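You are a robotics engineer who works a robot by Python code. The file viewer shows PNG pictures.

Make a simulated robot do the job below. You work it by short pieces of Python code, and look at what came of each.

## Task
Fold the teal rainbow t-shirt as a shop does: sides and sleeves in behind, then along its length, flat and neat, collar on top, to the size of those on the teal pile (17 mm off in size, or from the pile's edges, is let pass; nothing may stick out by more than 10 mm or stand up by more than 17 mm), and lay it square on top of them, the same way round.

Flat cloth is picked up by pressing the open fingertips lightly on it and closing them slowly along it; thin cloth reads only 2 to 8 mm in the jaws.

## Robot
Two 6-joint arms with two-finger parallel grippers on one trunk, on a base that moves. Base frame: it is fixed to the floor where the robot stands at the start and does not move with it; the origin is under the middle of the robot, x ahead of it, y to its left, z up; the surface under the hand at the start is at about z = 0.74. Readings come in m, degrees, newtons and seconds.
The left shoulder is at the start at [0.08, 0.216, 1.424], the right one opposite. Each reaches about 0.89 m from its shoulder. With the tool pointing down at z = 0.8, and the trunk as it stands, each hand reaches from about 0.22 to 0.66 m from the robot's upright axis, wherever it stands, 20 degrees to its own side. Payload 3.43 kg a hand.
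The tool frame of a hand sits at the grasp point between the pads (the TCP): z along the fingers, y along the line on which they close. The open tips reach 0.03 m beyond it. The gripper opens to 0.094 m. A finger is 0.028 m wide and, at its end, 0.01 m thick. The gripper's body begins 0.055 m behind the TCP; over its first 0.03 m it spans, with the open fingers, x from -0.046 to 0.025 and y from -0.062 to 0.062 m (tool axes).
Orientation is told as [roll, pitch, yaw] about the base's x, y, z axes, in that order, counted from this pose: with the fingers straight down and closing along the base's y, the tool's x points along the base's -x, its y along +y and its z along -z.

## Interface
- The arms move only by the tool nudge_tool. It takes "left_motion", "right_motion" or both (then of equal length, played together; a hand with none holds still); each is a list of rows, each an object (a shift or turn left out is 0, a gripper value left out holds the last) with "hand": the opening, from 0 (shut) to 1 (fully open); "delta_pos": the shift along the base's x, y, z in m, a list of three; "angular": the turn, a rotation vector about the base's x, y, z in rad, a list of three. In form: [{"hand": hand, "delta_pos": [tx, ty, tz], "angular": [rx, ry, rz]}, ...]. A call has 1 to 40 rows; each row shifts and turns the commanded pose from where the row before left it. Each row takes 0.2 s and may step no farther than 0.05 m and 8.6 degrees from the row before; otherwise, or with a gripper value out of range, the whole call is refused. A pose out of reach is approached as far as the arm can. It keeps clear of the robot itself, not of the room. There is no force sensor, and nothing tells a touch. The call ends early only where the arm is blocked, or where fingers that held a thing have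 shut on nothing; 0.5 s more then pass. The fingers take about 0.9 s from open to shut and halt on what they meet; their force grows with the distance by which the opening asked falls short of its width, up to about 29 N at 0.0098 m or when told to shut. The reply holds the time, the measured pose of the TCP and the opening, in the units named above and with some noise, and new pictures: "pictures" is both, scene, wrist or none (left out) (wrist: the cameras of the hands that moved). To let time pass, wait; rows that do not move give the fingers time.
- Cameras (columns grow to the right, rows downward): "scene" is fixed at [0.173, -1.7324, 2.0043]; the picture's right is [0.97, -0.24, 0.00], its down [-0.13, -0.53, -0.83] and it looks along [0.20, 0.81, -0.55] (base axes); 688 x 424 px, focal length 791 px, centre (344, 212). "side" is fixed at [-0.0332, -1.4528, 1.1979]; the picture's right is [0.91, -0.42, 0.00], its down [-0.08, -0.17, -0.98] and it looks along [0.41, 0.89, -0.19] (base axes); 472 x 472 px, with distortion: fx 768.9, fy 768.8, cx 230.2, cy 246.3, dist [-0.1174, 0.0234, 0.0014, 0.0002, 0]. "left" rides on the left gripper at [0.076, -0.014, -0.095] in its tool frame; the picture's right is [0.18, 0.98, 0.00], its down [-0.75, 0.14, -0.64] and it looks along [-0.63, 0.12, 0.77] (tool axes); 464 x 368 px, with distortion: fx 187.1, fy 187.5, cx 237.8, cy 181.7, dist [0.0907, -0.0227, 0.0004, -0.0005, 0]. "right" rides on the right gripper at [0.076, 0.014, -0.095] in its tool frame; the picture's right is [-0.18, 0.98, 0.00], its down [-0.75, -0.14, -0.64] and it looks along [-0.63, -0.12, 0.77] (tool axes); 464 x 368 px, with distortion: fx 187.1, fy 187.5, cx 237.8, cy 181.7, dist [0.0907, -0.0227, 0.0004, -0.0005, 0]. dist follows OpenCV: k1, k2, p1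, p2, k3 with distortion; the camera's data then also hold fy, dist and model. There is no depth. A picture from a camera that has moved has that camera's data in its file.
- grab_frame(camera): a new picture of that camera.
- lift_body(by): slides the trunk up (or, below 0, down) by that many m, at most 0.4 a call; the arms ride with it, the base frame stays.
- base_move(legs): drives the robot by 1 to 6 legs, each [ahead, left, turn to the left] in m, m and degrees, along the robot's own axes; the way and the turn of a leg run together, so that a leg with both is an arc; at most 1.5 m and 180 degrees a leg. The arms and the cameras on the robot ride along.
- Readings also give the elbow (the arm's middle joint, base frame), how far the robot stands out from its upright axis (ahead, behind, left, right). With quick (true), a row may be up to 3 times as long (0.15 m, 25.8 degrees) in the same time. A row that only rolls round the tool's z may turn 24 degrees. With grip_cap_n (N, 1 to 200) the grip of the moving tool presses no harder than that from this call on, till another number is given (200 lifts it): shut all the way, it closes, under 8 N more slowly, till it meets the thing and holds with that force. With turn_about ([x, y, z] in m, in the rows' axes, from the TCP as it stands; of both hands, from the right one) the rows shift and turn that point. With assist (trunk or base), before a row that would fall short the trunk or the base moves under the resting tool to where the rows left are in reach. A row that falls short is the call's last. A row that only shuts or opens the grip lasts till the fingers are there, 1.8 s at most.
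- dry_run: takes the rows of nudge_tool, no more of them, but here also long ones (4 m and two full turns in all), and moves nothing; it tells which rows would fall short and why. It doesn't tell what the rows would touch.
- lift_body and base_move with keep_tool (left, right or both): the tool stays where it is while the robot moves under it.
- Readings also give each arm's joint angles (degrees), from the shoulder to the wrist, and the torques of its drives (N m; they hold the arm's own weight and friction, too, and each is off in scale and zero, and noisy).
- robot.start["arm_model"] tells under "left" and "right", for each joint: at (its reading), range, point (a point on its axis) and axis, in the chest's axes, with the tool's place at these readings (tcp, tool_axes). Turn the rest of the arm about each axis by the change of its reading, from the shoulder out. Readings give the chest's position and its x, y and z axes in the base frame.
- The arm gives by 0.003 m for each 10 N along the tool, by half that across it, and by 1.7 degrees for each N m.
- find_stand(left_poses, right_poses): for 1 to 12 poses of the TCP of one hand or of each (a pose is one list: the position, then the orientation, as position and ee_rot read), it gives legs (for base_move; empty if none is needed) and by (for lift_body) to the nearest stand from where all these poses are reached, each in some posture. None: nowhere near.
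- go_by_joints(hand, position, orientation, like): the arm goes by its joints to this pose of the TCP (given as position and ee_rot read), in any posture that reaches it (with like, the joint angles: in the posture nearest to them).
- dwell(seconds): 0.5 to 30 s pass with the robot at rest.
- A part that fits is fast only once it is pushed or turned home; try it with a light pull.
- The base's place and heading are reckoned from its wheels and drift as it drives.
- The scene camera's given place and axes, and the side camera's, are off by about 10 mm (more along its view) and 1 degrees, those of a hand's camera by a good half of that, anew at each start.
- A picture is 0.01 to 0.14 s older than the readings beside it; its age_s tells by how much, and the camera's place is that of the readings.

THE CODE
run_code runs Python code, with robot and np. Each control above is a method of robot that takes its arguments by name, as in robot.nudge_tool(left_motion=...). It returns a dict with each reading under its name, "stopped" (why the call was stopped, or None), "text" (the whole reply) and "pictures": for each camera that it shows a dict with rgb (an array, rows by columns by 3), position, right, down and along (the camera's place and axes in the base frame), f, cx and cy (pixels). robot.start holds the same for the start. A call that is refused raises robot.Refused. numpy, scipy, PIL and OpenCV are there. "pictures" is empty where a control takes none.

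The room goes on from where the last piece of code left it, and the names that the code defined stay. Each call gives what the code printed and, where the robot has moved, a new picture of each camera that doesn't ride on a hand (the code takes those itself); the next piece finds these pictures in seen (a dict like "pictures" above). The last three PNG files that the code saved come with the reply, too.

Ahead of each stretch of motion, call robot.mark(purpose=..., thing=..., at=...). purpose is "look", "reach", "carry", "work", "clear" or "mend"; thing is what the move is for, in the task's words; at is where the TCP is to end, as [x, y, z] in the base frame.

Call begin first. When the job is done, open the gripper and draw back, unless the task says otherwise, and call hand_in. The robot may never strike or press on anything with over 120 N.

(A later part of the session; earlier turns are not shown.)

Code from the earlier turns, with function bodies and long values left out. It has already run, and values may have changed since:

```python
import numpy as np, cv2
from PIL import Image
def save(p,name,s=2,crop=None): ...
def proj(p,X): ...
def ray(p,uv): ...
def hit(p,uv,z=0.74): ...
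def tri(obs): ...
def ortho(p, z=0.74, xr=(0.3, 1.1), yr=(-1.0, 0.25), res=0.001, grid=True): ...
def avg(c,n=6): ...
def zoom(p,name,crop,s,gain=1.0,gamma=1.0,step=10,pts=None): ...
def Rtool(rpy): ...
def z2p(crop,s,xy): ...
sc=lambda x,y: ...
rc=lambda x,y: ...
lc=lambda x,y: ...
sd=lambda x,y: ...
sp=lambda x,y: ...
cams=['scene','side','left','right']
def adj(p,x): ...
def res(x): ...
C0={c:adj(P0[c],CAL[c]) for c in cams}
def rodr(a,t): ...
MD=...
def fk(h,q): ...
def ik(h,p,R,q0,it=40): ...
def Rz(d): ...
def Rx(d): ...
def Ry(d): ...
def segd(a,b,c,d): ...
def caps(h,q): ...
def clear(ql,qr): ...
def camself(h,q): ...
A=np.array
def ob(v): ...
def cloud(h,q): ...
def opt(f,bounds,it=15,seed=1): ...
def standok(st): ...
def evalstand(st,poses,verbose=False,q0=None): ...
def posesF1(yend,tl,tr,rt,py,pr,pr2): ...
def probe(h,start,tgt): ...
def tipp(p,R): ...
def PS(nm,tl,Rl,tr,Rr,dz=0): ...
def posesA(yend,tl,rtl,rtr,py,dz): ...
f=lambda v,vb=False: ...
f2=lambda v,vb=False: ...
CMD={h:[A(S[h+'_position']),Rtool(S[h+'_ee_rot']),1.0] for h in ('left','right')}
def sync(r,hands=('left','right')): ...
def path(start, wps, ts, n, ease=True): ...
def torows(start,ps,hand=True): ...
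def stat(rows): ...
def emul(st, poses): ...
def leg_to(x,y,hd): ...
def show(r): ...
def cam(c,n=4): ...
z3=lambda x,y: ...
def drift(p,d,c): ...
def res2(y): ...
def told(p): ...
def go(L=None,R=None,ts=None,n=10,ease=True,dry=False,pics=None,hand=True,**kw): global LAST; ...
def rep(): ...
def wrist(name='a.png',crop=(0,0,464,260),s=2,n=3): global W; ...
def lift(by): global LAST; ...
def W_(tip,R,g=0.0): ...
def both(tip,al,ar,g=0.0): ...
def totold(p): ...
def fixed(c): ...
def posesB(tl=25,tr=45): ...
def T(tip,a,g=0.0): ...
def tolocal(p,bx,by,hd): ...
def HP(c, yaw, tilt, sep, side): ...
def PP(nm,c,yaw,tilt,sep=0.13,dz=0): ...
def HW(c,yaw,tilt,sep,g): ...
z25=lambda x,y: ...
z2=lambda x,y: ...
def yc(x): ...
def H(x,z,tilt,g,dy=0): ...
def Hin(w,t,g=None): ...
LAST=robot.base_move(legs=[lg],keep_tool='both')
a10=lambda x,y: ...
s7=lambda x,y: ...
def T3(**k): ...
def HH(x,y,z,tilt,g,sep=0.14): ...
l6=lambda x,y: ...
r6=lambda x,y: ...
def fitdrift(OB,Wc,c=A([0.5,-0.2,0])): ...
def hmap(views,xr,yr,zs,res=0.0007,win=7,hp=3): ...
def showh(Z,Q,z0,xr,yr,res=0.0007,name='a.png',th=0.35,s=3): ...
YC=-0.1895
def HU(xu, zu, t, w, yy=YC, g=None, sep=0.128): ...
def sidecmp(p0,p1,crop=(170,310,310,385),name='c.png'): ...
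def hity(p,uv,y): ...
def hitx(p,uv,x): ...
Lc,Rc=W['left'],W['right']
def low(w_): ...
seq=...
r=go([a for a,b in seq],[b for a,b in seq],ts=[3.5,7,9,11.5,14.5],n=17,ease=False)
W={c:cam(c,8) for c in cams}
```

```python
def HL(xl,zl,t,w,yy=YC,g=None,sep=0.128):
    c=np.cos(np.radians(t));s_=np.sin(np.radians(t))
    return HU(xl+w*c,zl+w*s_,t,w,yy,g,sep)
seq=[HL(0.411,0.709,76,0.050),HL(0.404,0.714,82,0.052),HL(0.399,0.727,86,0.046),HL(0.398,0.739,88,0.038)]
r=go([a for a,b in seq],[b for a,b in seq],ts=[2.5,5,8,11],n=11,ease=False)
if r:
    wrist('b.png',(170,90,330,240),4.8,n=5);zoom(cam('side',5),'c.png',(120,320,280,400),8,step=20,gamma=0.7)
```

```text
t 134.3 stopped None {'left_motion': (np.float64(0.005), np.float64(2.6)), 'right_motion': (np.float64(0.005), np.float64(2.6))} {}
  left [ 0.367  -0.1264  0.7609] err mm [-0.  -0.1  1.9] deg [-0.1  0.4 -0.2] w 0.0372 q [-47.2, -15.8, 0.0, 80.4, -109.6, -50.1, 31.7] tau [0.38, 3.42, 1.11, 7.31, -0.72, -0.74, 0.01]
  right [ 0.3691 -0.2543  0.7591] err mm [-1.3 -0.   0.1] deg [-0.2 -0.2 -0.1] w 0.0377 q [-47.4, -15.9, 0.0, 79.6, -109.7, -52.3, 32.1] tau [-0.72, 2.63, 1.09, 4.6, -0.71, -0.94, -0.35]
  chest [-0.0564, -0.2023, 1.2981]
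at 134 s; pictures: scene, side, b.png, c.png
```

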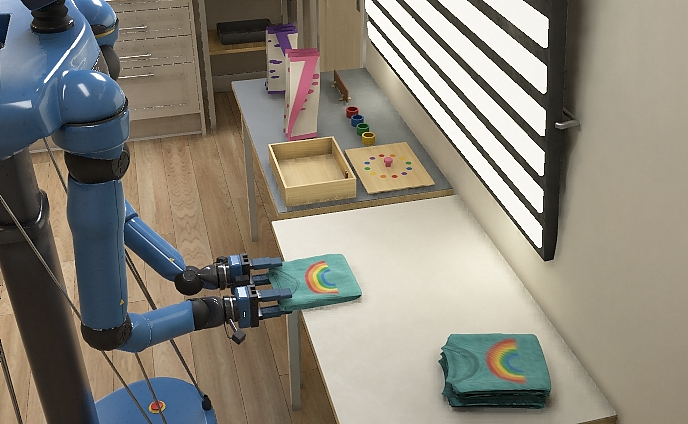

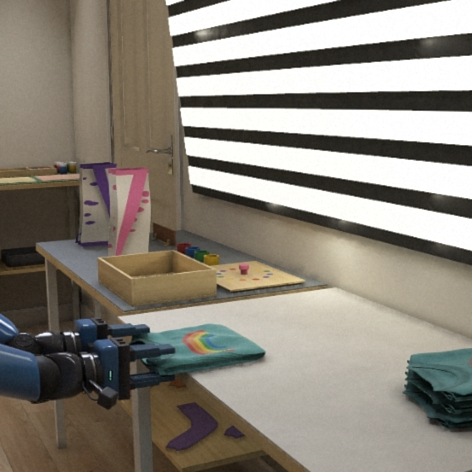

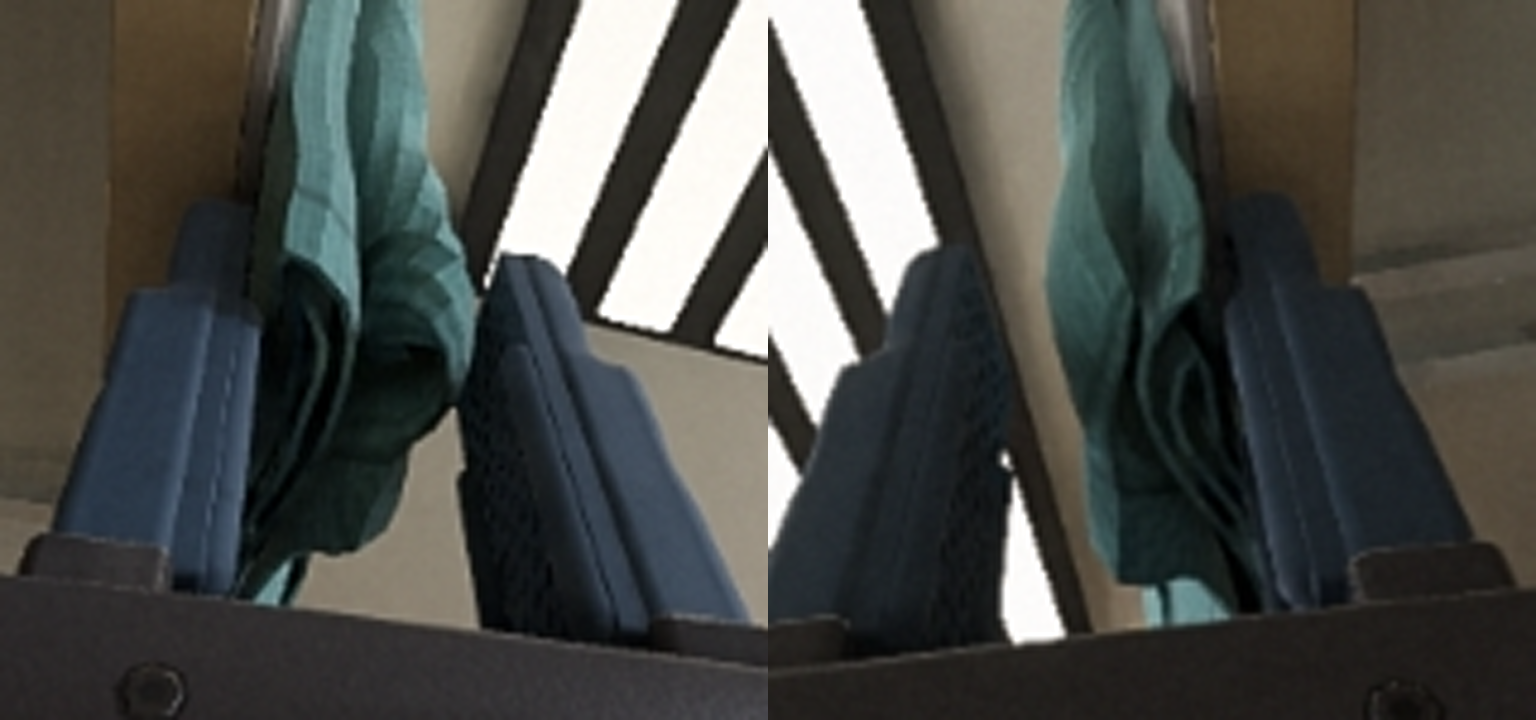

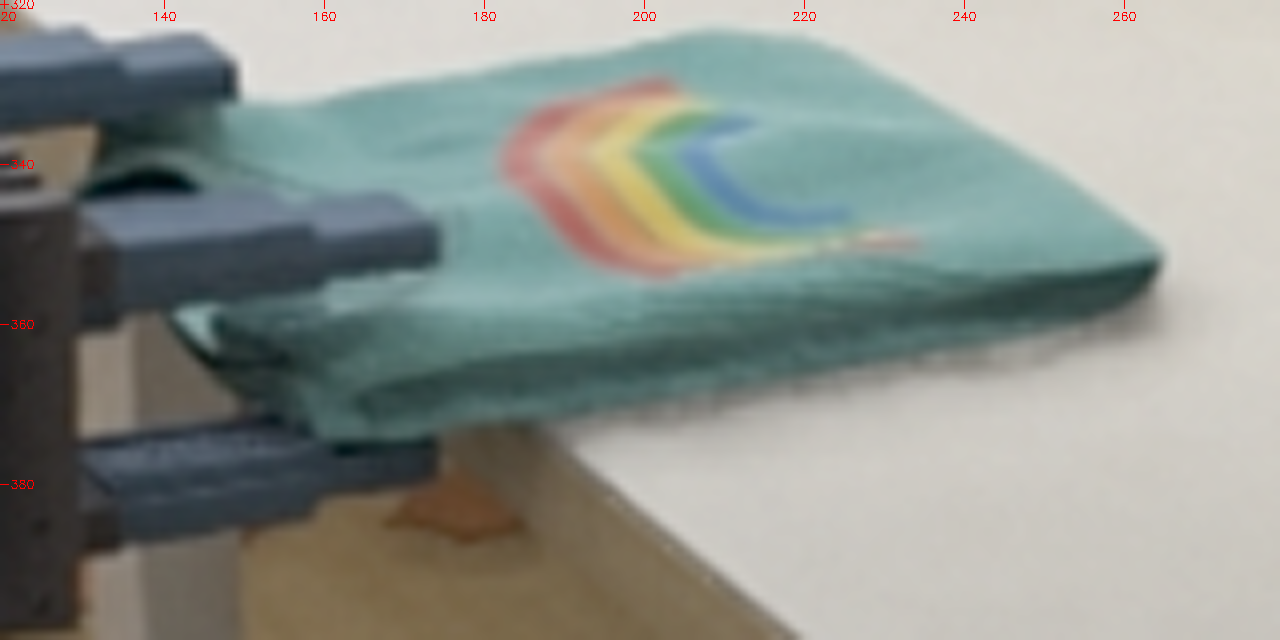

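```python
seq=[HL(0.4125,0.7385,88,0.038),HL(0.4125,0.7385,87,0.024),HL(0.4125,0.7385,86,0.012),HL(0.4125,0.7385,86,0.010,g=0.0)]
r=go([a for a,b in seq],[b for a,b in seq],ts=[4,7.5,11,13],n=13,ease=False)
if r:
    wrist('b.png',(170,70,330,240),4.8,n=5);zoom(cam('side',5),'c.png',(120,320,280,400),8,step=20,gamma=0.7)
    zoom(cam('scene',5),'a.png',(250,235,380,325),10,step=10)
```

```text
t 138.3 stopped None {'left_motion': (np.float64(0.005), np.float64(0.4)), 'right_motion': (np.float64(0.005), np.float64(0.4))} {}
  left [ 0.381  -0.1264  0.7479] err mm [-0.3 -0.1  2.3] deg [ 0.1  0.4 -0.2] w 0.0101 q [-44.5, -13.7, 0.0, 77.5, -110.0, -47.2, 32.2] tau [0.1, 3.9, 0.64, 6.86, -0.54, -0.7, 0.08]
  right [ 0.3829 -0.2544  0.7463] err mm [-1.7 -0.1  0.7] deg [-0.1 -0.2 -0.1] w 0.0099 q [-44.5, -14.0, 0.0, 76.9, -110.2, -49.0, 33.0] tau [-0.77, 2.78, 1.15, 4.59, -0.55, -0.87, -0.3]
  chest [-0.0566, -0.2023, 1.2981]
at 139 s; pictures: scene, side, b.png, c.png, a.png
```

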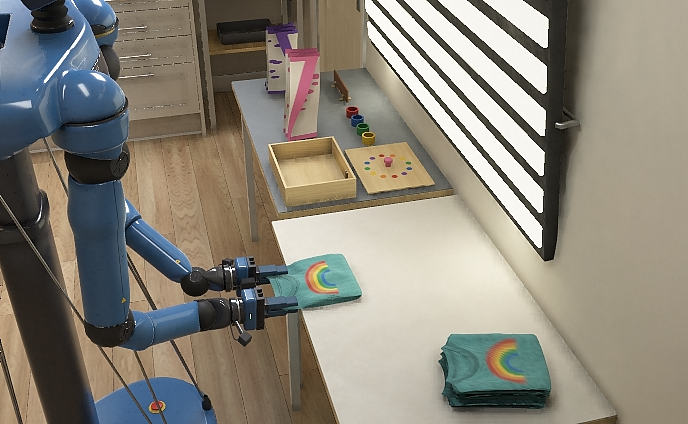

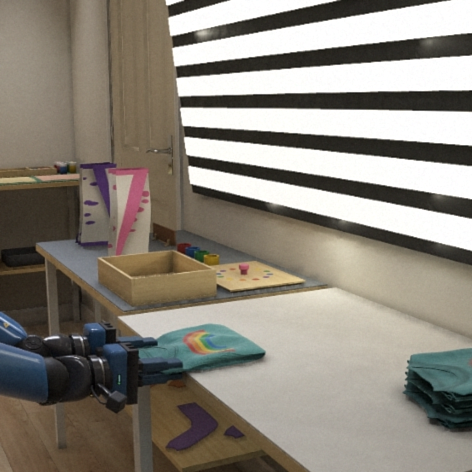

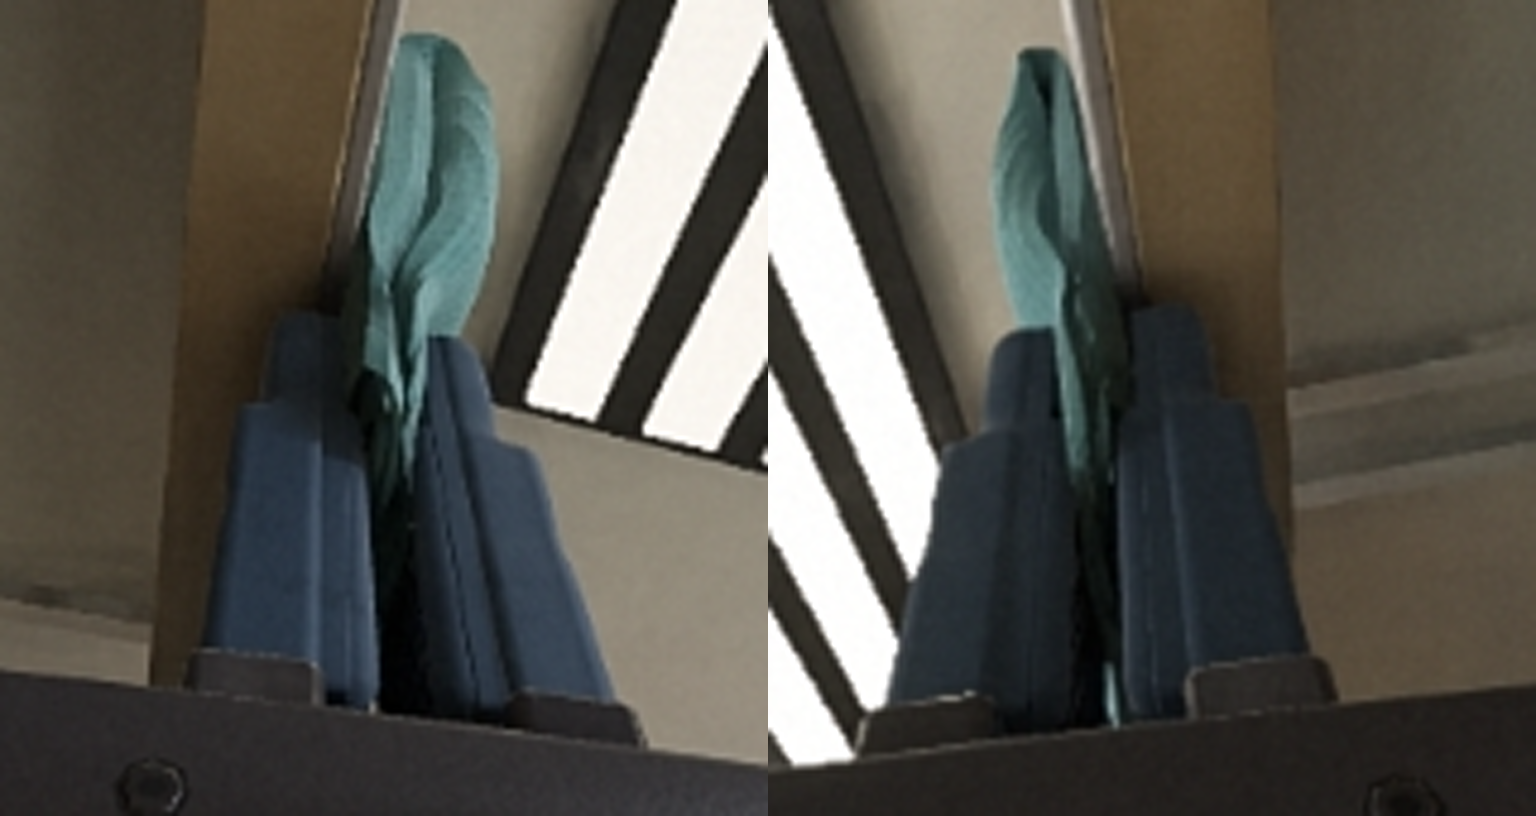

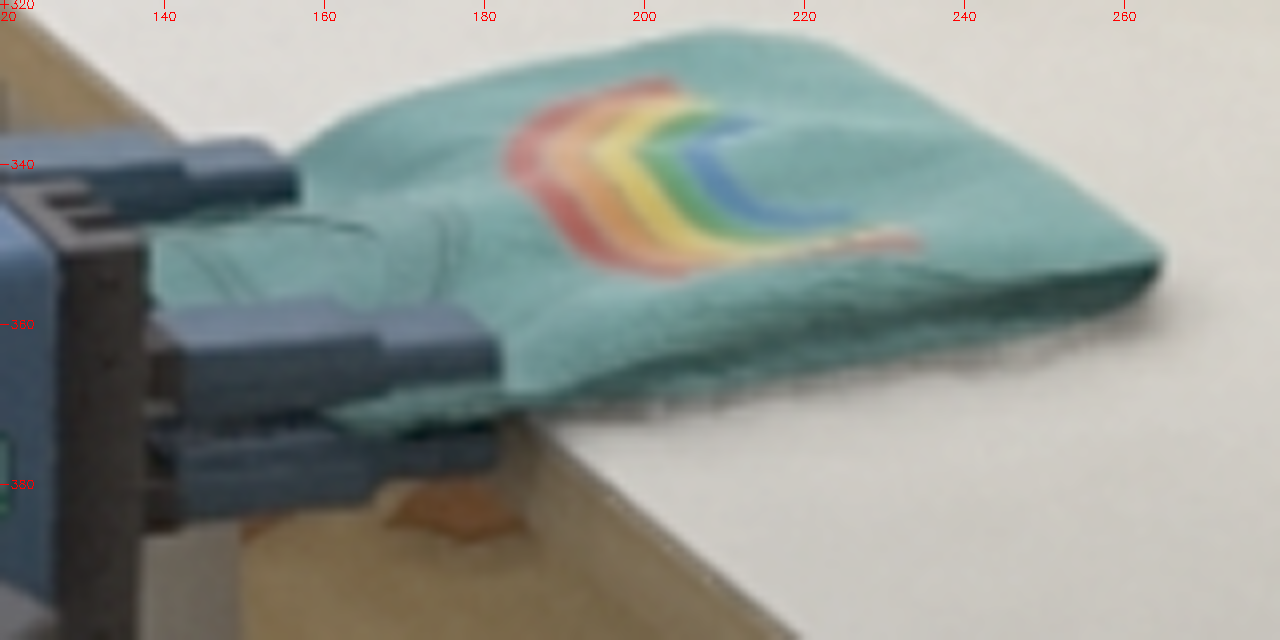

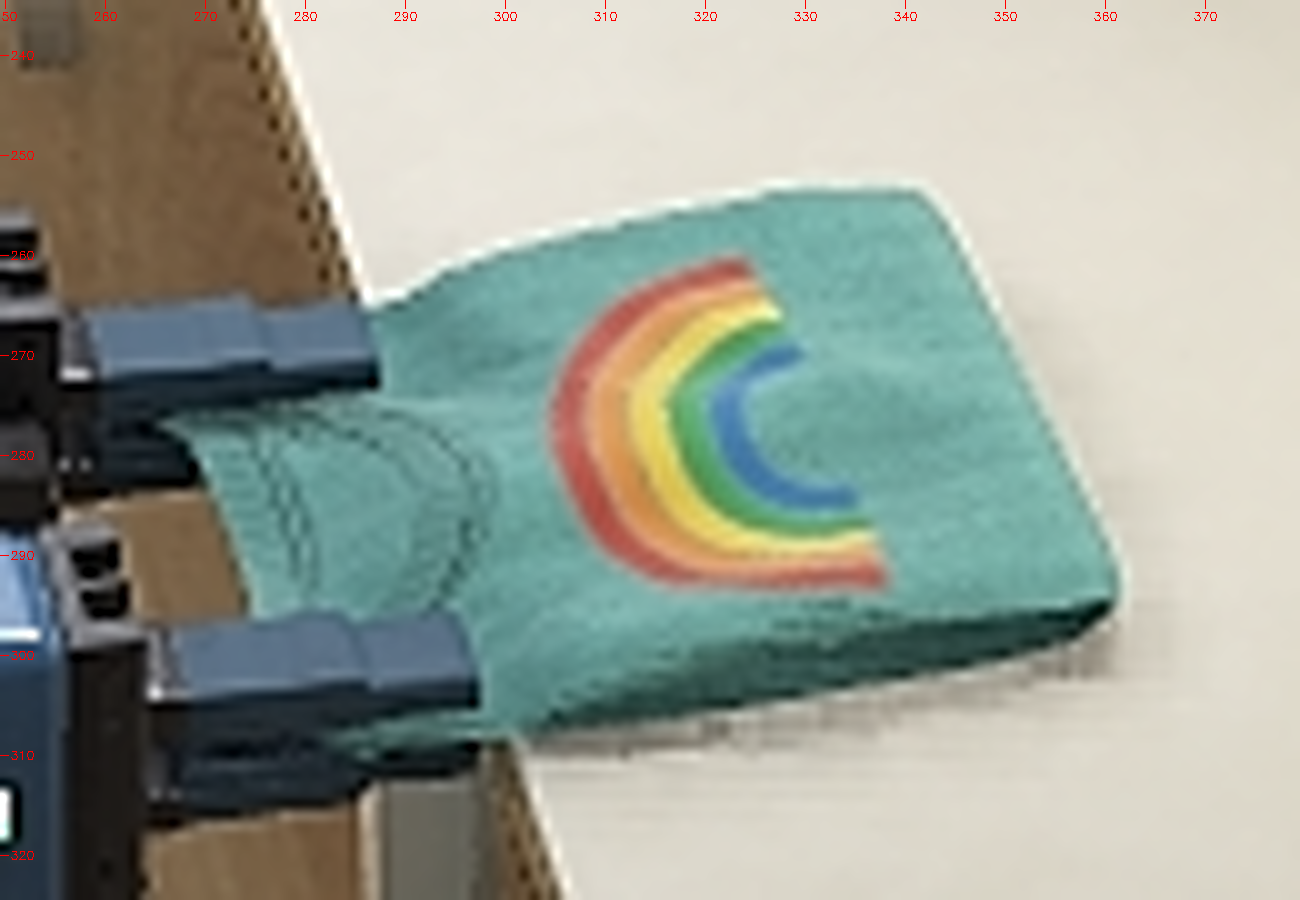

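```python
import inspect
ps=cam('scene',4); save(ps,'s.png',2)
pd=cam('side',4); save(pd,'d.png',2)
```

```text
at 139 s; pictures: s.png, d.png
```

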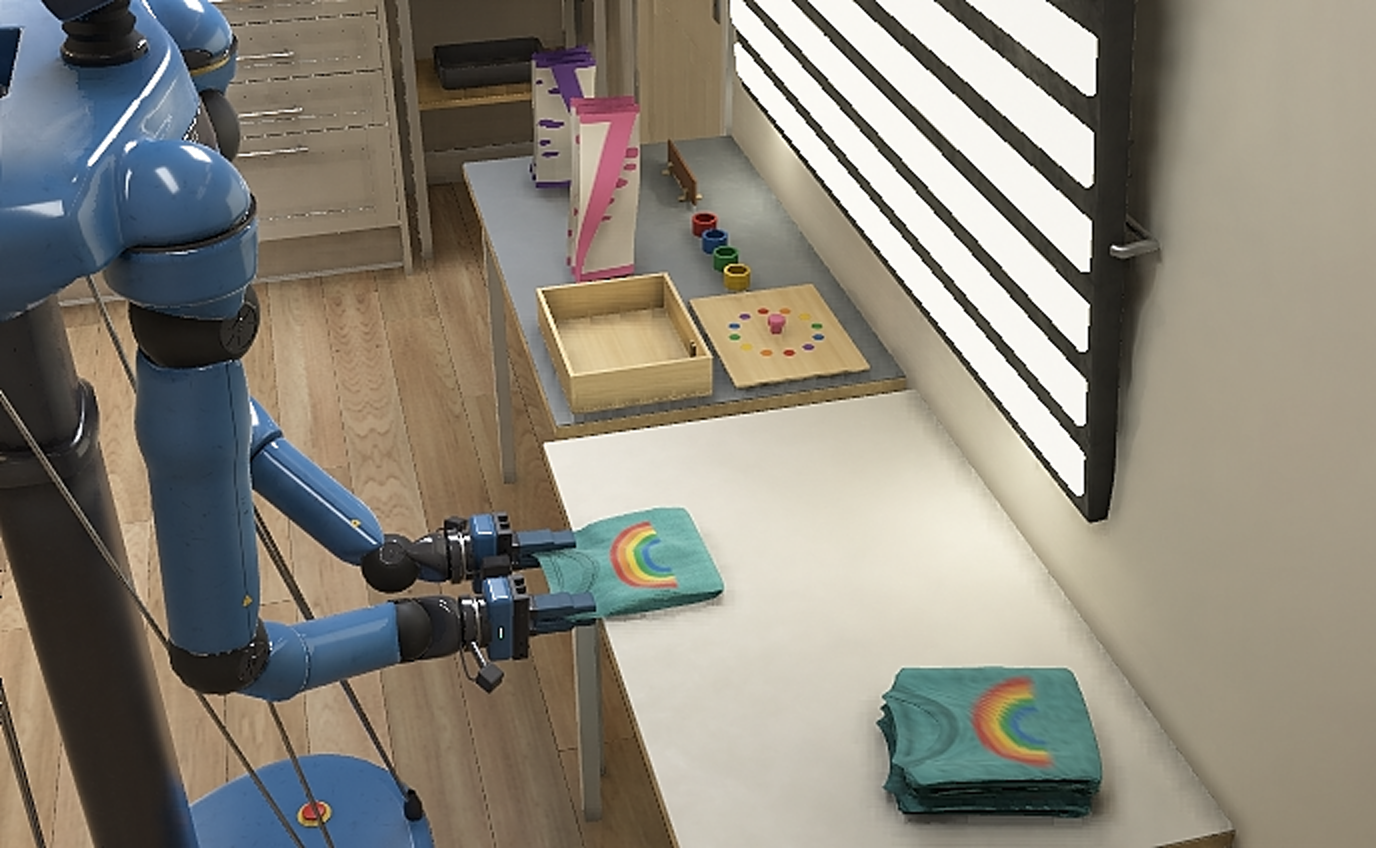

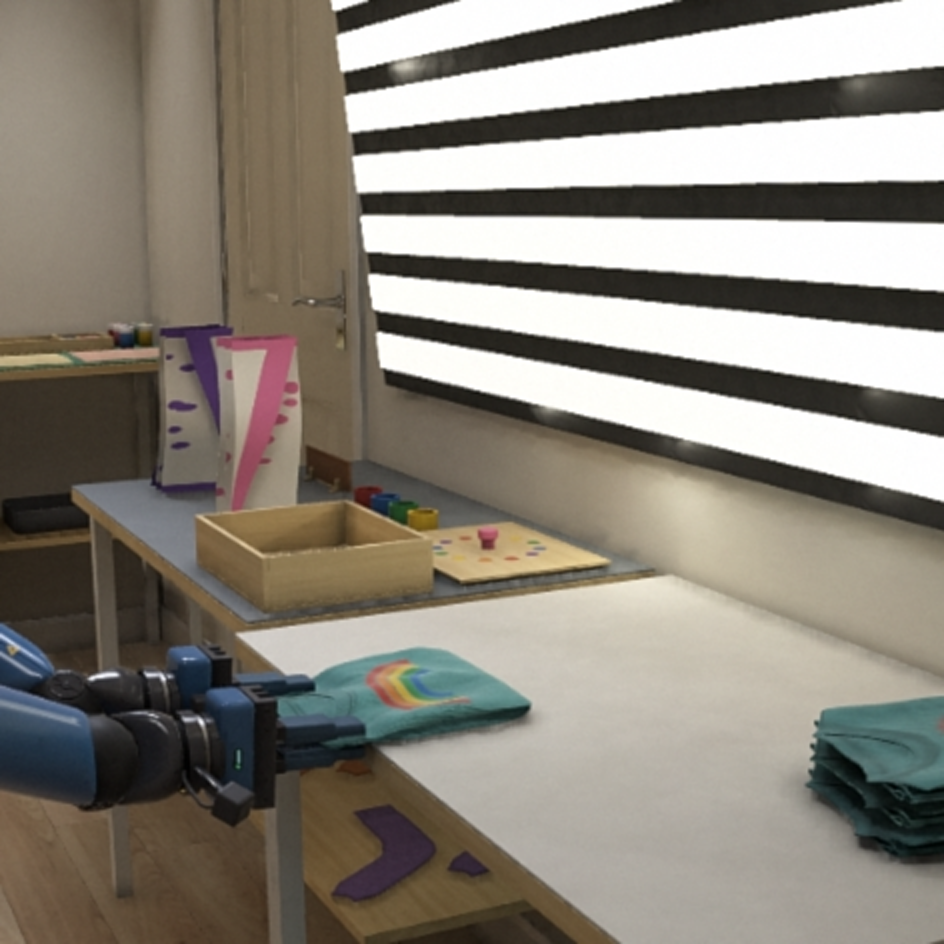

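```python
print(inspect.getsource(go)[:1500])
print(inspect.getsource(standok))
qn={h:A(LAST[h+'_joint angles'])[[0,1,3,4,5,6]] for h in('left','right')}
print({h:MD[h]['at'] for h in MD})
ax=Rz(-13)@A([1,0,0])
F=A([0.728,-0.589,0])
def PL(s,z,t,nm=''): return PP(nm or 's%.3f'%s,F+ax*s+A([0,0,z]),-13,t,0.128)
poses=[PL(0.11,0.985,42),PL(0.11,0.945,42),PL(0.06,0.90,52),PL(0.02,0.85,65),PL(0,0.81,78),PL(-0.08,0.812,78),PL(-0.12,0.88,60)]
for st in [(0.12,-0.45,-13,1.298),(0.14,-0.45,-13,1.298),(0.12,-0.45,-13,1.36),(0.14,-0.45,-13,1.36),(0.10,-0.445,-13,1.33)]:
    print(st, evalstand(st,poses,True,qn))
```

```text
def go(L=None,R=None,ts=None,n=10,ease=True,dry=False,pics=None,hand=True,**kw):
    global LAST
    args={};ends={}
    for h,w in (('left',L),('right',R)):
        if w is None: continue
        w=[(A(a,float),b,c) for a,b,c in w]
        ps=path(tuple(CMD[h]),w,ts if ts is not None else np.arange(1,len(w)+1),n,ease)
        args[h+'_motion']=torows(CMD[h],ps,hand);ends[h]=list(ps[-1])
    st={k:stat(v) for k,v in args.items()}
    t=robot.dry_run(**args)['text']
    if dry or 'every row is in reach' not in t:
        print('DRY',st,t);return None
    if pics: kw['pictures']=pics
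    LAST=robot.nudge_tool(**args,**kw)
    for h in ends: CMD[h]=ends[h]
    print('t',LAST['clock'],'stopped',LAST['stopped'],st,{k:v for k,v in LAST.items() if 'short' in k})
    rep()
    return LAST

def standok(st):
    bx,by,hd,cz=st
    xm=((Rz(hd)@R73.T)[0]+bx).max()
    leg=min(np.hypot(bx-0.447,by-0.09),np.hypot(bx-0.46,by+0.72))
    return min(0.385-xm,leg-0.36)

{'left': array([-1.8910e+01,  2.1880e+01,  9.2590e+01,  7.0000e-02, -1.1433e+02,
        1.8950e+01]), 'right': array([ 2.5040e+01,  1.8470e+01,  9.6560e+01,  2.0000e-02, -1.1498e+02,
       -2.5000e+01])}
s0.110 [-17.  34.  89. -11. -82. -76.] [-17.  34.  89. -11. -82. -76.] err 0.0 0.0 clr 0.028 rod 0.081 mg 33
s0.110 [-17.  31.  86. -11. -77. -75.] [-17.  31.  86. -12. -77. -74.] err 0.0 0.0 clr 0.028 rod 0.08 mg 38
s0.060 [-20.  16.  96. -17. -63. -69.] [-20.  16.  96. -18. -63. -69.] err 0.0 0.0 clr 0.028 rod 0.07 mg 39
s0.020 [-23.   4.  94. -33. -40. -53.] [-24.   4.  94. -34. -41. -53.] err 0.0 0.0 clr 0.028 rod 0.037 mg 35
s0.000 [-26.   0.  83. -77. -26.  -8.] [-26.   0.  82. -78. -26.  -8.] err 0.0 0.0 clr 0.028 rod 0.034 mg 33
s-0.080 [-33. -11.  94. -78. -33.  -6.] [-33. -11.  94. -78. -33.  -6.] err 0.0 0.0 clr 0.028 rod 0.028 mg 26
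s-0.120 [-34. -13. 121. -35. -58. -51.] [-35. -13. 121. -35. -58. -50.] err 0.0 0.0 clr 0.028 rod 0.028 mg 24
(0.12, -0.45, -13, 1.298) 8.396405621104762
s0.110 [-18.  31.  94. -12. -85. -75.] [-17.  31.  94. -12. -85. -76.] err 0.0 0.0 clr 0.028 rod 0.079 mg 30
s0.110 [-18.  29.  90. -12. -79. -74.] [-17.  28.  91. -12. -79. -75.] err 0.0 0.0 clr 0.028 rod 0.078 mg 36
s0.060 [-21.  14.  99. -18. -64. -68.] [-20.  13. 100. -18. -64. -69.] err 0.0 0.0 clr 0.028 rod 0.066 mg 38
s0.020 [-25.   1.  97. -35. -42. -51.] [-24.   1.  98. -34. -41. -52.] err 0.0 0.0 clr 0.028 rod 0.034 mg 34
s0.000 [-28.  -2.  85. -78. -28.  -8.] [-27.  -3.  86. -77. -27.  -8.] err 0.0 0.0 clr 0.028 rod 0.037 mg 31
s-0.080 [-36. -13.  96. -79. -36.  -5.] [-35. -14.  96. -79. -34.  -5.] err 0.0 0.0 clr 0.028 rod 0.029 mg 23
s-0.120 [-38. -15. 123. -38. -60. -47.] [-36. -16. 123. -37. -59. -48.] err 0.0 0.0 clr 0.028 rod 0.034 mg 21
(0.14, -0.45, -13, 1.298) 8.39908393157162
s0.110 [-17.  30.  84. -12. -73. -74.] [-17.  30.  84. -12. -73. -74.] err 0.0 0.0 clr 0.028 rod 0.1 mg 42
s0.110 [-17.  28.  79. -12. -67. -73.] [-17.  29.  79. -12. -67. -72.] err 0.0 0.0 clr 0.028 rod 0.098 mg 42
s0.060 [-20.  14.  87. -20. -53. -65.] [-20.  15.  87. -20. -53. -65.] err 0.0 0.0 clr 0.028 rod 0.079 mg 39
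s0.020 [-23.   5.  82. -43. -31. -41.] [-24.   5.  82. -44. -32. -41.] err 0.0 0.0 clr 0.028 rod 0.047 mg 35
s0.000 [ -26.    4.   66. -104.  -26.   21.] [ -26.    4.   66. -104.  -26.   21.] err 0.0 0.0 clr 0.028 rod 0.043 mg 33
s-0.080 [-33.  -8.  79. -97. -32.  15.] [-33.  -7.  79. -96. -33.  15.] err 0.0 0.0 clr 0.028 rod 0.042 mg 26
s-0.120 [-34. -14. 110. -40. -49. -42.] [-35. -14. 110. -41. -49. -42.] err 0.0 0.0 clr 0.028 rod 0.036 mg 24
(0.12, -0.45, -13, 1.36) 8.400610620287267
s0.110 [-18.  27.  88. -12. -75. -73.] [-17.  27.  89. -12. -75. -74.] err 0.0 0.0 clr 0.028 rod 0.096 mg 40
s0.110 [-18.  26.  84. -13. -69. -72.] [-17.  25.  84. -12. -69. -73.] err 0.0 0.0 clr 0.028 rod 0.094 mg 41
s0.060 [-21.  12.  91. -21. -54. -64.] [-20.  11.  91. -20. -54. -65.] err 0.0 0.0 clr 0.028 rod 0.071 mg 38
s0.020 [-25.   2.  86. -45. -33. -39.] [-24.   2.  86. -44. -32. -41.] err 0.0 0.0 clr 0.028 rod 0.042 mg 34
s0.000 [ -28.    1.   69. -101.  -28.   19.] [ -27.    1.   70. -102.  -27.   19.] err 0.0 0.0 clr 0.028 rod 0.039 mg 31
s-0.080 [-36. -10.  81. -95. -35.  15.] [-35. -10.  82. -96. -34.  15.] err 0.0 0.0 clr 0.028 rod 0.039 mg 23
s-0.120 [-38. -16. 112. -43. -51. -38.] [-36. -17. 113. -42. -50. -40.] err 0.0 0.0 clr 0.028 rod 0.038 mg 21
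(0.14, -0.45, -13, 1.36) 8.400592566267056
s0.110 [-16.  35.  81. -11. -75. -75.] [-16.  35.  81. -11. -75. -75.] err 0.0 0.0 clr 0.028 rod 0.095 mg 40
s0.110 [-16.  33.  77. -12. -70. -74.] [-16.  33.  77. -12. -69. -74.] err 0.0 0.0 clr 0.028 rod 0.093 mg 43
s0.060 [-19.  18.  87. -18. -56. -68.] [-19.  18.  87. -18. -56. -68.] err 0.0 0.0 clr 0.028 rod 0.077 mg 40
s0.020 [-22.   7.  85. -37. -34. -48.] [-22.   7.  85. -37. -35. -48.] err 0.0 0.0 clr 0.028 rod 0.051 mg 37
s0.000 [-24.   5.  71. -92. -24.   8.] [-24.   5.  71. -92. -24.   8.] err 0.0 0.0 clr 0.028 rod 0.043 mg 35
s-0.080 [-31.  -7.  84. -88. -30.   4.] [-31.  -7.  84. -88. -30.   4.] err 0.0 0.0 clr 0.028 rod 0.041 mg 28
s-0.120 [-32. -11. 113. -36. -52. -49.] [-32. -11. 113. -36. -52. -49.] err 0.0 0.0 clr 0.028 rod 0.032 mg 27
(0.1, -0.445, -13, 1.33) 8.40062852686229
at 139 s; pictures: none, as the robot has not moved
```

```python
def HY(x,z,t,g=0.0): return HW([x,-0.1895+(x-0.412)*np.tan(np.radians(1.8)),z],1.5,t,0.128,g)
wp=[HY(0.413,0.785,77),HY(0.435,0.85,60),HY(0.485,0.925,47),HY(0.56,0.975,42),HY(0.63,0.99,42)]
robot.mark(purpose='carry',thing='folded teal rainbow t-shirt',at=[float(v) for v in (wp[-1][0][0]+wp[-1][1][0])/2])
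r=go([w[0] for w in wp],[w[1] for w in wp],ts=[1,2.1,3.3,4.4,5.5],n=16)
if r:
    ps=cam('scene',4);pd=cam('side',4)
    zoom(pd,'d.png',(120,150,420,400),3,step=20)
    wrist('a.png',(0,0,464,368),1.6)
```

```text
t 142.3 stopped None {'left_motion': (np.float64(0.037), np.float64(6.9)), 'right_motion': (np.float64(0.037), np.float64(6.9))} {}
  left [ 0.6082 -0.119   1.0141] err mm [-0.1  0.2  1.8] deg [-0.1  0.3  0.1] w 0.0096 q [-19.0, 28.6, 0.0, 100.1, -12.2, -88.5, -75.6] tau [-0.43, 16.74, 0.19, 7.98, -0.23, 0.76, 0.05]
  right [ 0.6102 -0.2471  1.0123] err mm [-1.4  0.1  0. ] deg [-0.2 -0.5  0.1] w 0.0099 q [-18.4, 27.4, 0.0, 101.5, -12.8, -88.0, -75.5] tau [-1.02, 11.61, 1.61, 4.98, -0.2, 1.08, -0.26]
  chest [-0.0563, -0.2023, 1.2981]
at 144 s; pictures: scene, side, d.png, a.png
```

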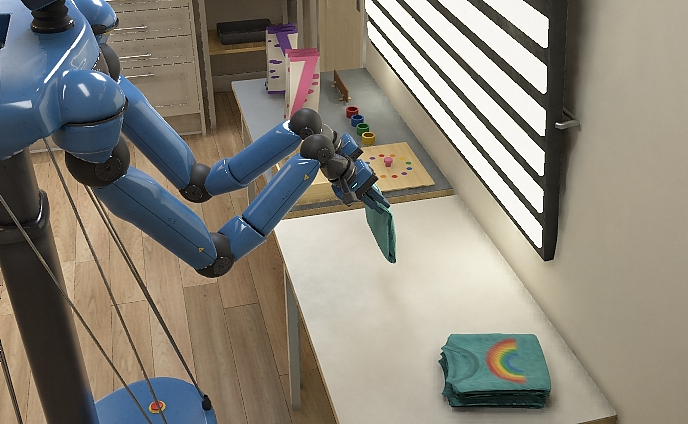

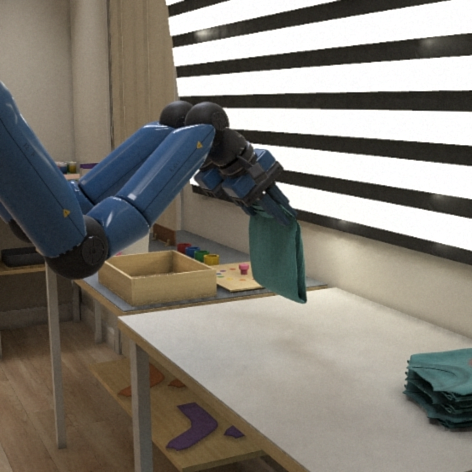

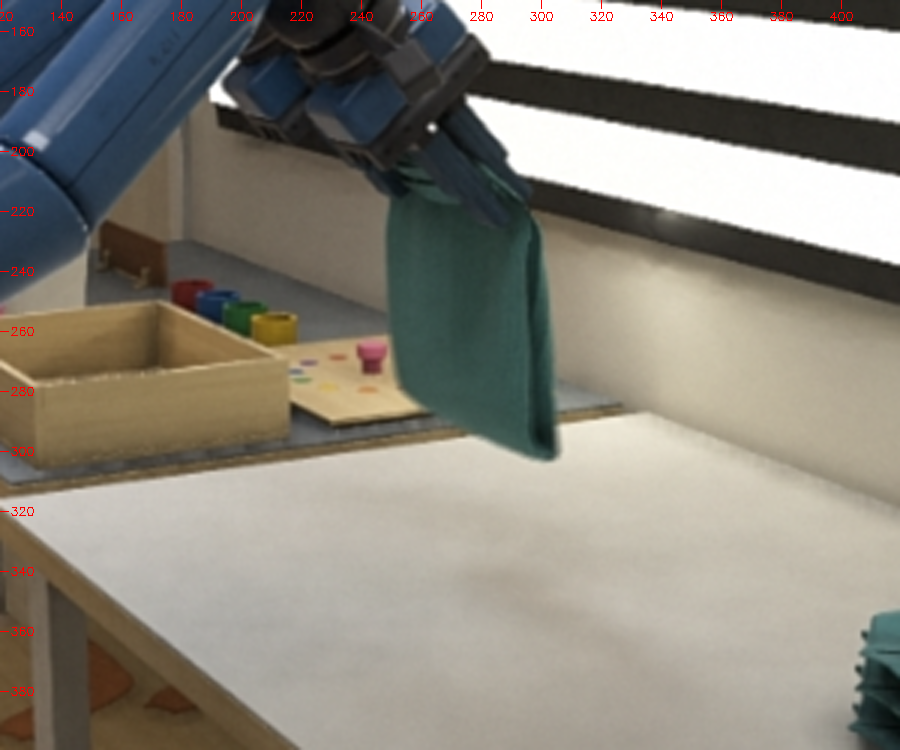

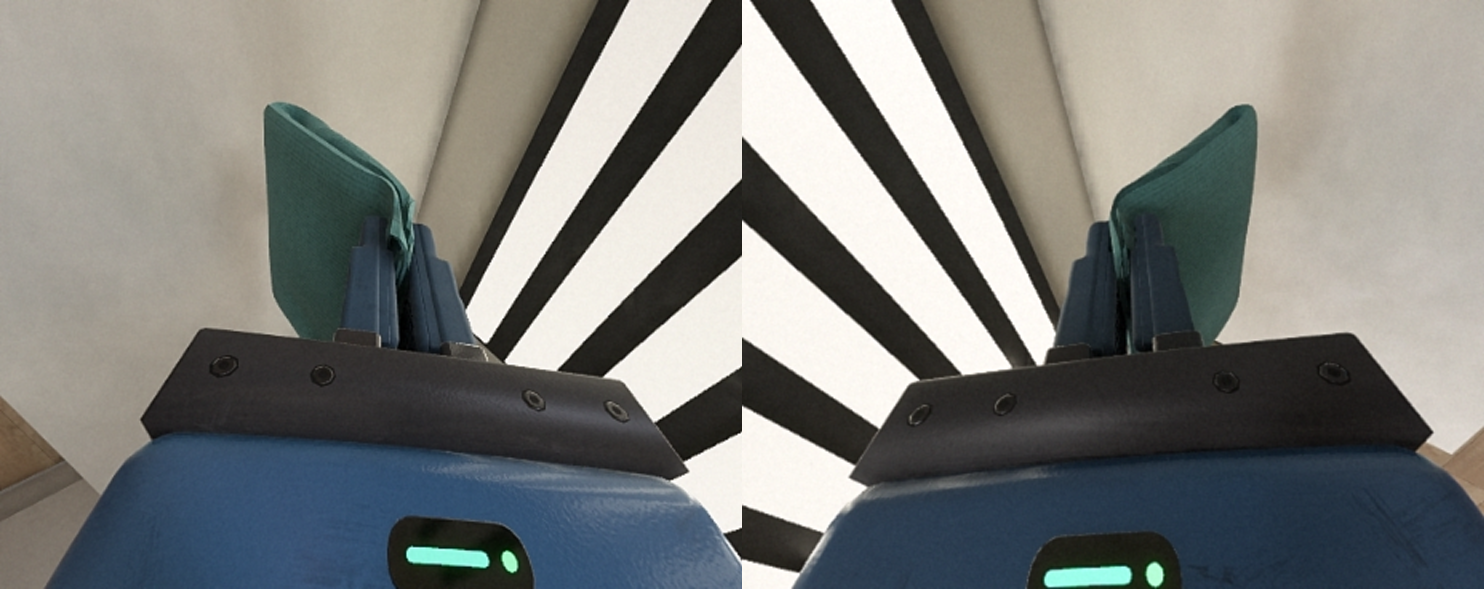

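```python
print('left corner',tri([(W['left'],A([272,104])/1.6),(W['right'],A([1237-742,296])/1.6)]))
print('right corner',tri([(W['right'],A([1248-742,107])/1.6),(W['left'],A([274,297])/1.6)]))
print('right corner side/scene',tri([(pd,A([301,302.5])),(ps,A([393,262.5]))]))
zoom(ps,'s.png',(350,170,420,275),8)
print(leg_to(0.12,-0.45,-13))
```

```text
left corner (array([ 0.63879017, -0.09505862,  0.84536621]), [array([-3. , -0.4]), array([-2. , -0.1])])
right corner (array([ 0.64070082, -0.26777874,  0.84884763]), [array([ 3.1, -0.5]), array([ 1.9, -0.1])])
right corner side/scene (array([ 0.65256386, -0.25593242,  0.83223568]), [array([0.8, 0.4]), array([-0.6, -0.4])])
[0.19959965388824455, -0.23050830667146055, -15.10328278739636]
at 144 s; pictures: s.png
```

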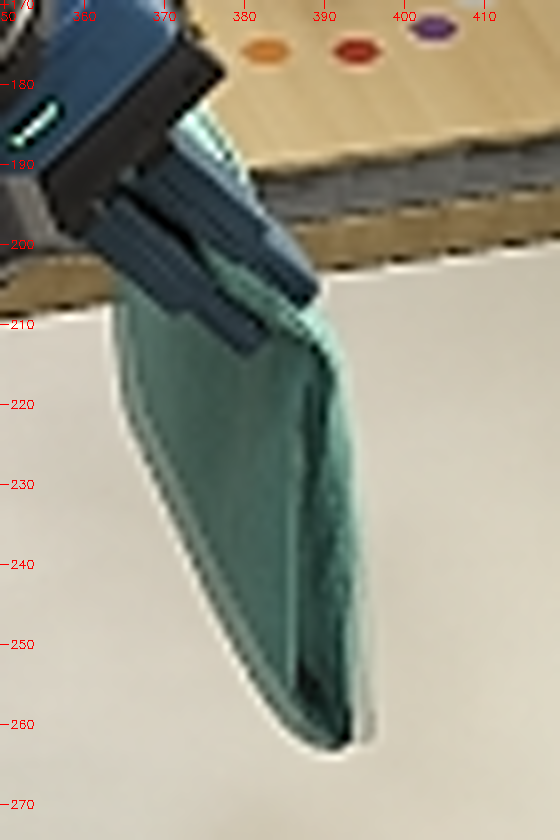

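```python
robot.mark(purpose='carry',thing='folded teal rainbow t-shirt',at=[0.77,-0.60,1.013])
LAST=robot.base_move(legs=[leg_to(0.12,-0.452,-13)])
print(LAST['text'])
oldCMD={h:list(CMD[h]) for h in CMD}
sync(LAST)
ps=cam('scene',4);pd=cam('side',4)
wrist('a.png',(0,0,464,368),1.6)
zoom(ps,'s.png',(400,220,600,424),5,step=20)
```

```text
clock: 146.1
left_position: [0.7868, -0.5485, 1.0132]
left_ee_rot: [41.6, 0.0, -103.0]
left_grip_width: 0.0096
left_joint angles: [-19.1, 28.6, 0.0, 100.1, -12.2, -88.6, -75.4]
left_joint torques: [0.07, 16.87, 1.1, 7.41, -0.39, 0.69, 0.01]
left_elbow: [0.423, -0.373, 0.998]
right_position: [0.7566, -0.6735, 1.0117]
right_ee_rot: [-42.0, 0.1, 76.9]
right_grip_width: 0.0099
right_joint angles: [-18.2, 27.6, 0.0, 101.3, -12.6, -88.4, -75.7]
right_joint torques: [-1.12, 12.27, 1.02, 5.01, -0.18, 1.19, -0.31]
right_elbow: [0.353, -0.666, 0.994]
trunk travel left (down, up): [-0.63, 0.21]
robot x, y, heading: [0.12, -0.4572, -12.4]
stands out: [0.7, 0.39, 0.32, 0.36]
chest position: [0.1235, -0.4601, 1.2981]
chest axes: [[0.9756, -0.2194, -0.0016], [0.2194, 0.9756, 0.0019], [0.0011, -0.0022, 1.0]]
at 147 s; pictures: scene, side, a.png, s.png
```

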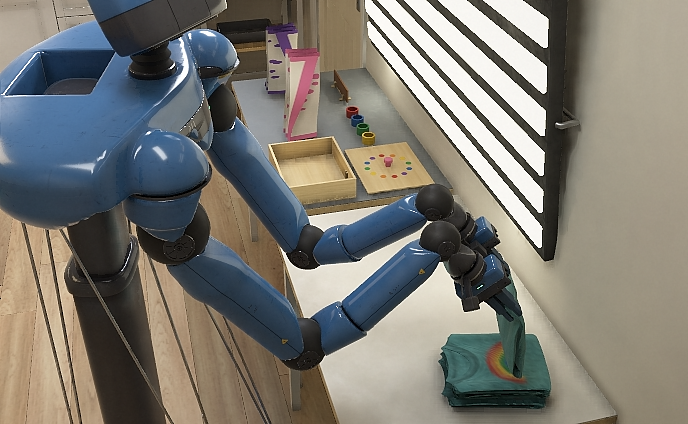

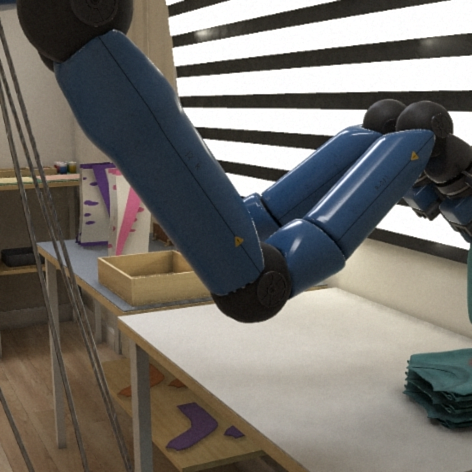

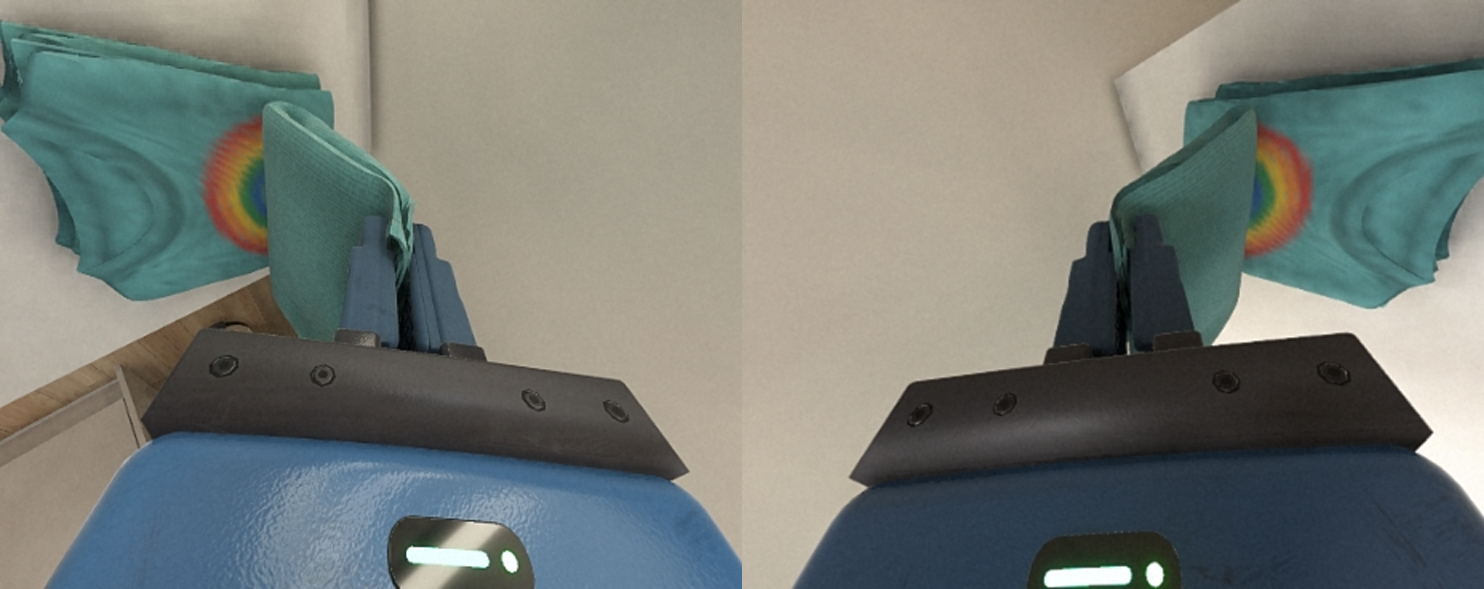

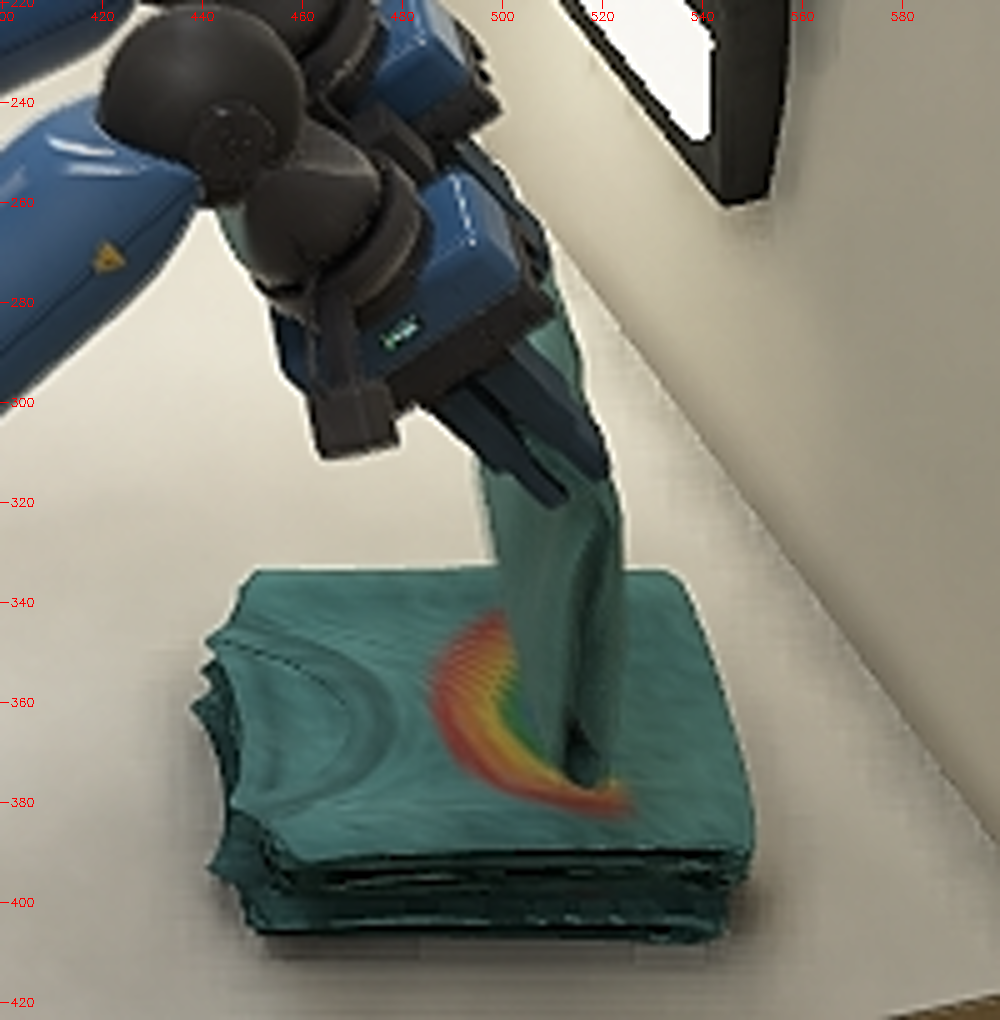

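```python
W2={c:cam(c,8) for c in('left','right')}
xr=(0.62,0.95);yr=(-0.76,-0.44)
ims=[ortho(W2[c],0.791,xr,yr,0.0005) for c in('left','right')]
Image.fromarray(np.hstack(ims)).save('a.png')
Image.fromarray(ortho(C0['scene'],0.791,xr,yr,0.0005)).save('b.png')
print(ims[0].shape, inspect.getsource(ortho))
r_=robot.grab_frame(camera='left');print({k:v for k,v in r_.items() if k not in('pictures','text')})
```

```text
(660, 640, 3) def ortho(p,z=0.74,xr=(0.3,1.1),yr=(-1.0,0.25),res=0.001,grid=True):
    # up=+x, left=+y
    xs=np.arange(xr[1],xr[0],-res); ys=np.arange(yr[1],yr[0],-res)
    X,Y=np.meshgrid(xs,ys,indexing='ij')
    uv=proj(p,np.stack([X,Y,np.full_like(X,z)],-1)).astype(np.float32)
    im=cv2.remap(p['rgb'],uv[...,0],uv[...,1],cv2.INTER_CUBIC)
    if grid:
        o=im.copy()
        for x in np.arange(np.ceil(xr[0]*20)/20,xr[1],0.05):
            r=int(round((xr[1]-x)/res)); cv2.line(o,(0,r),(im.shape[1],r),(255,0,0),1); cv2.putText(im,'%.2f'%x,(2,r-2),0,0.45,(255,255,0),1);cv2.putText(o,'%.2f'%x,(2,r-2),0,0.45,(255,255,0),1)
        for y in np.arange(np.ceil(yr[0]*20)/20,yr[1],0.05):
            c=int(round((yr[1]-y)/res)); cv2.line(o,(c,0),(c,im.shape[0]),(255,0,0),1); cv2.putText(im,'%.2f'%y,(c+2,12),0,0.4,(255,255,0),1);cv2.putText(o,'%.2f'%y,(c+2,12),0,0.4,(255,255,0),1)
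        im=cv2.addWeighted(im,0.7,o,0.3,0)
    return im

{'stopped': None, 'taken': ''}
at 147 s; pictures: a.png, b.png
```

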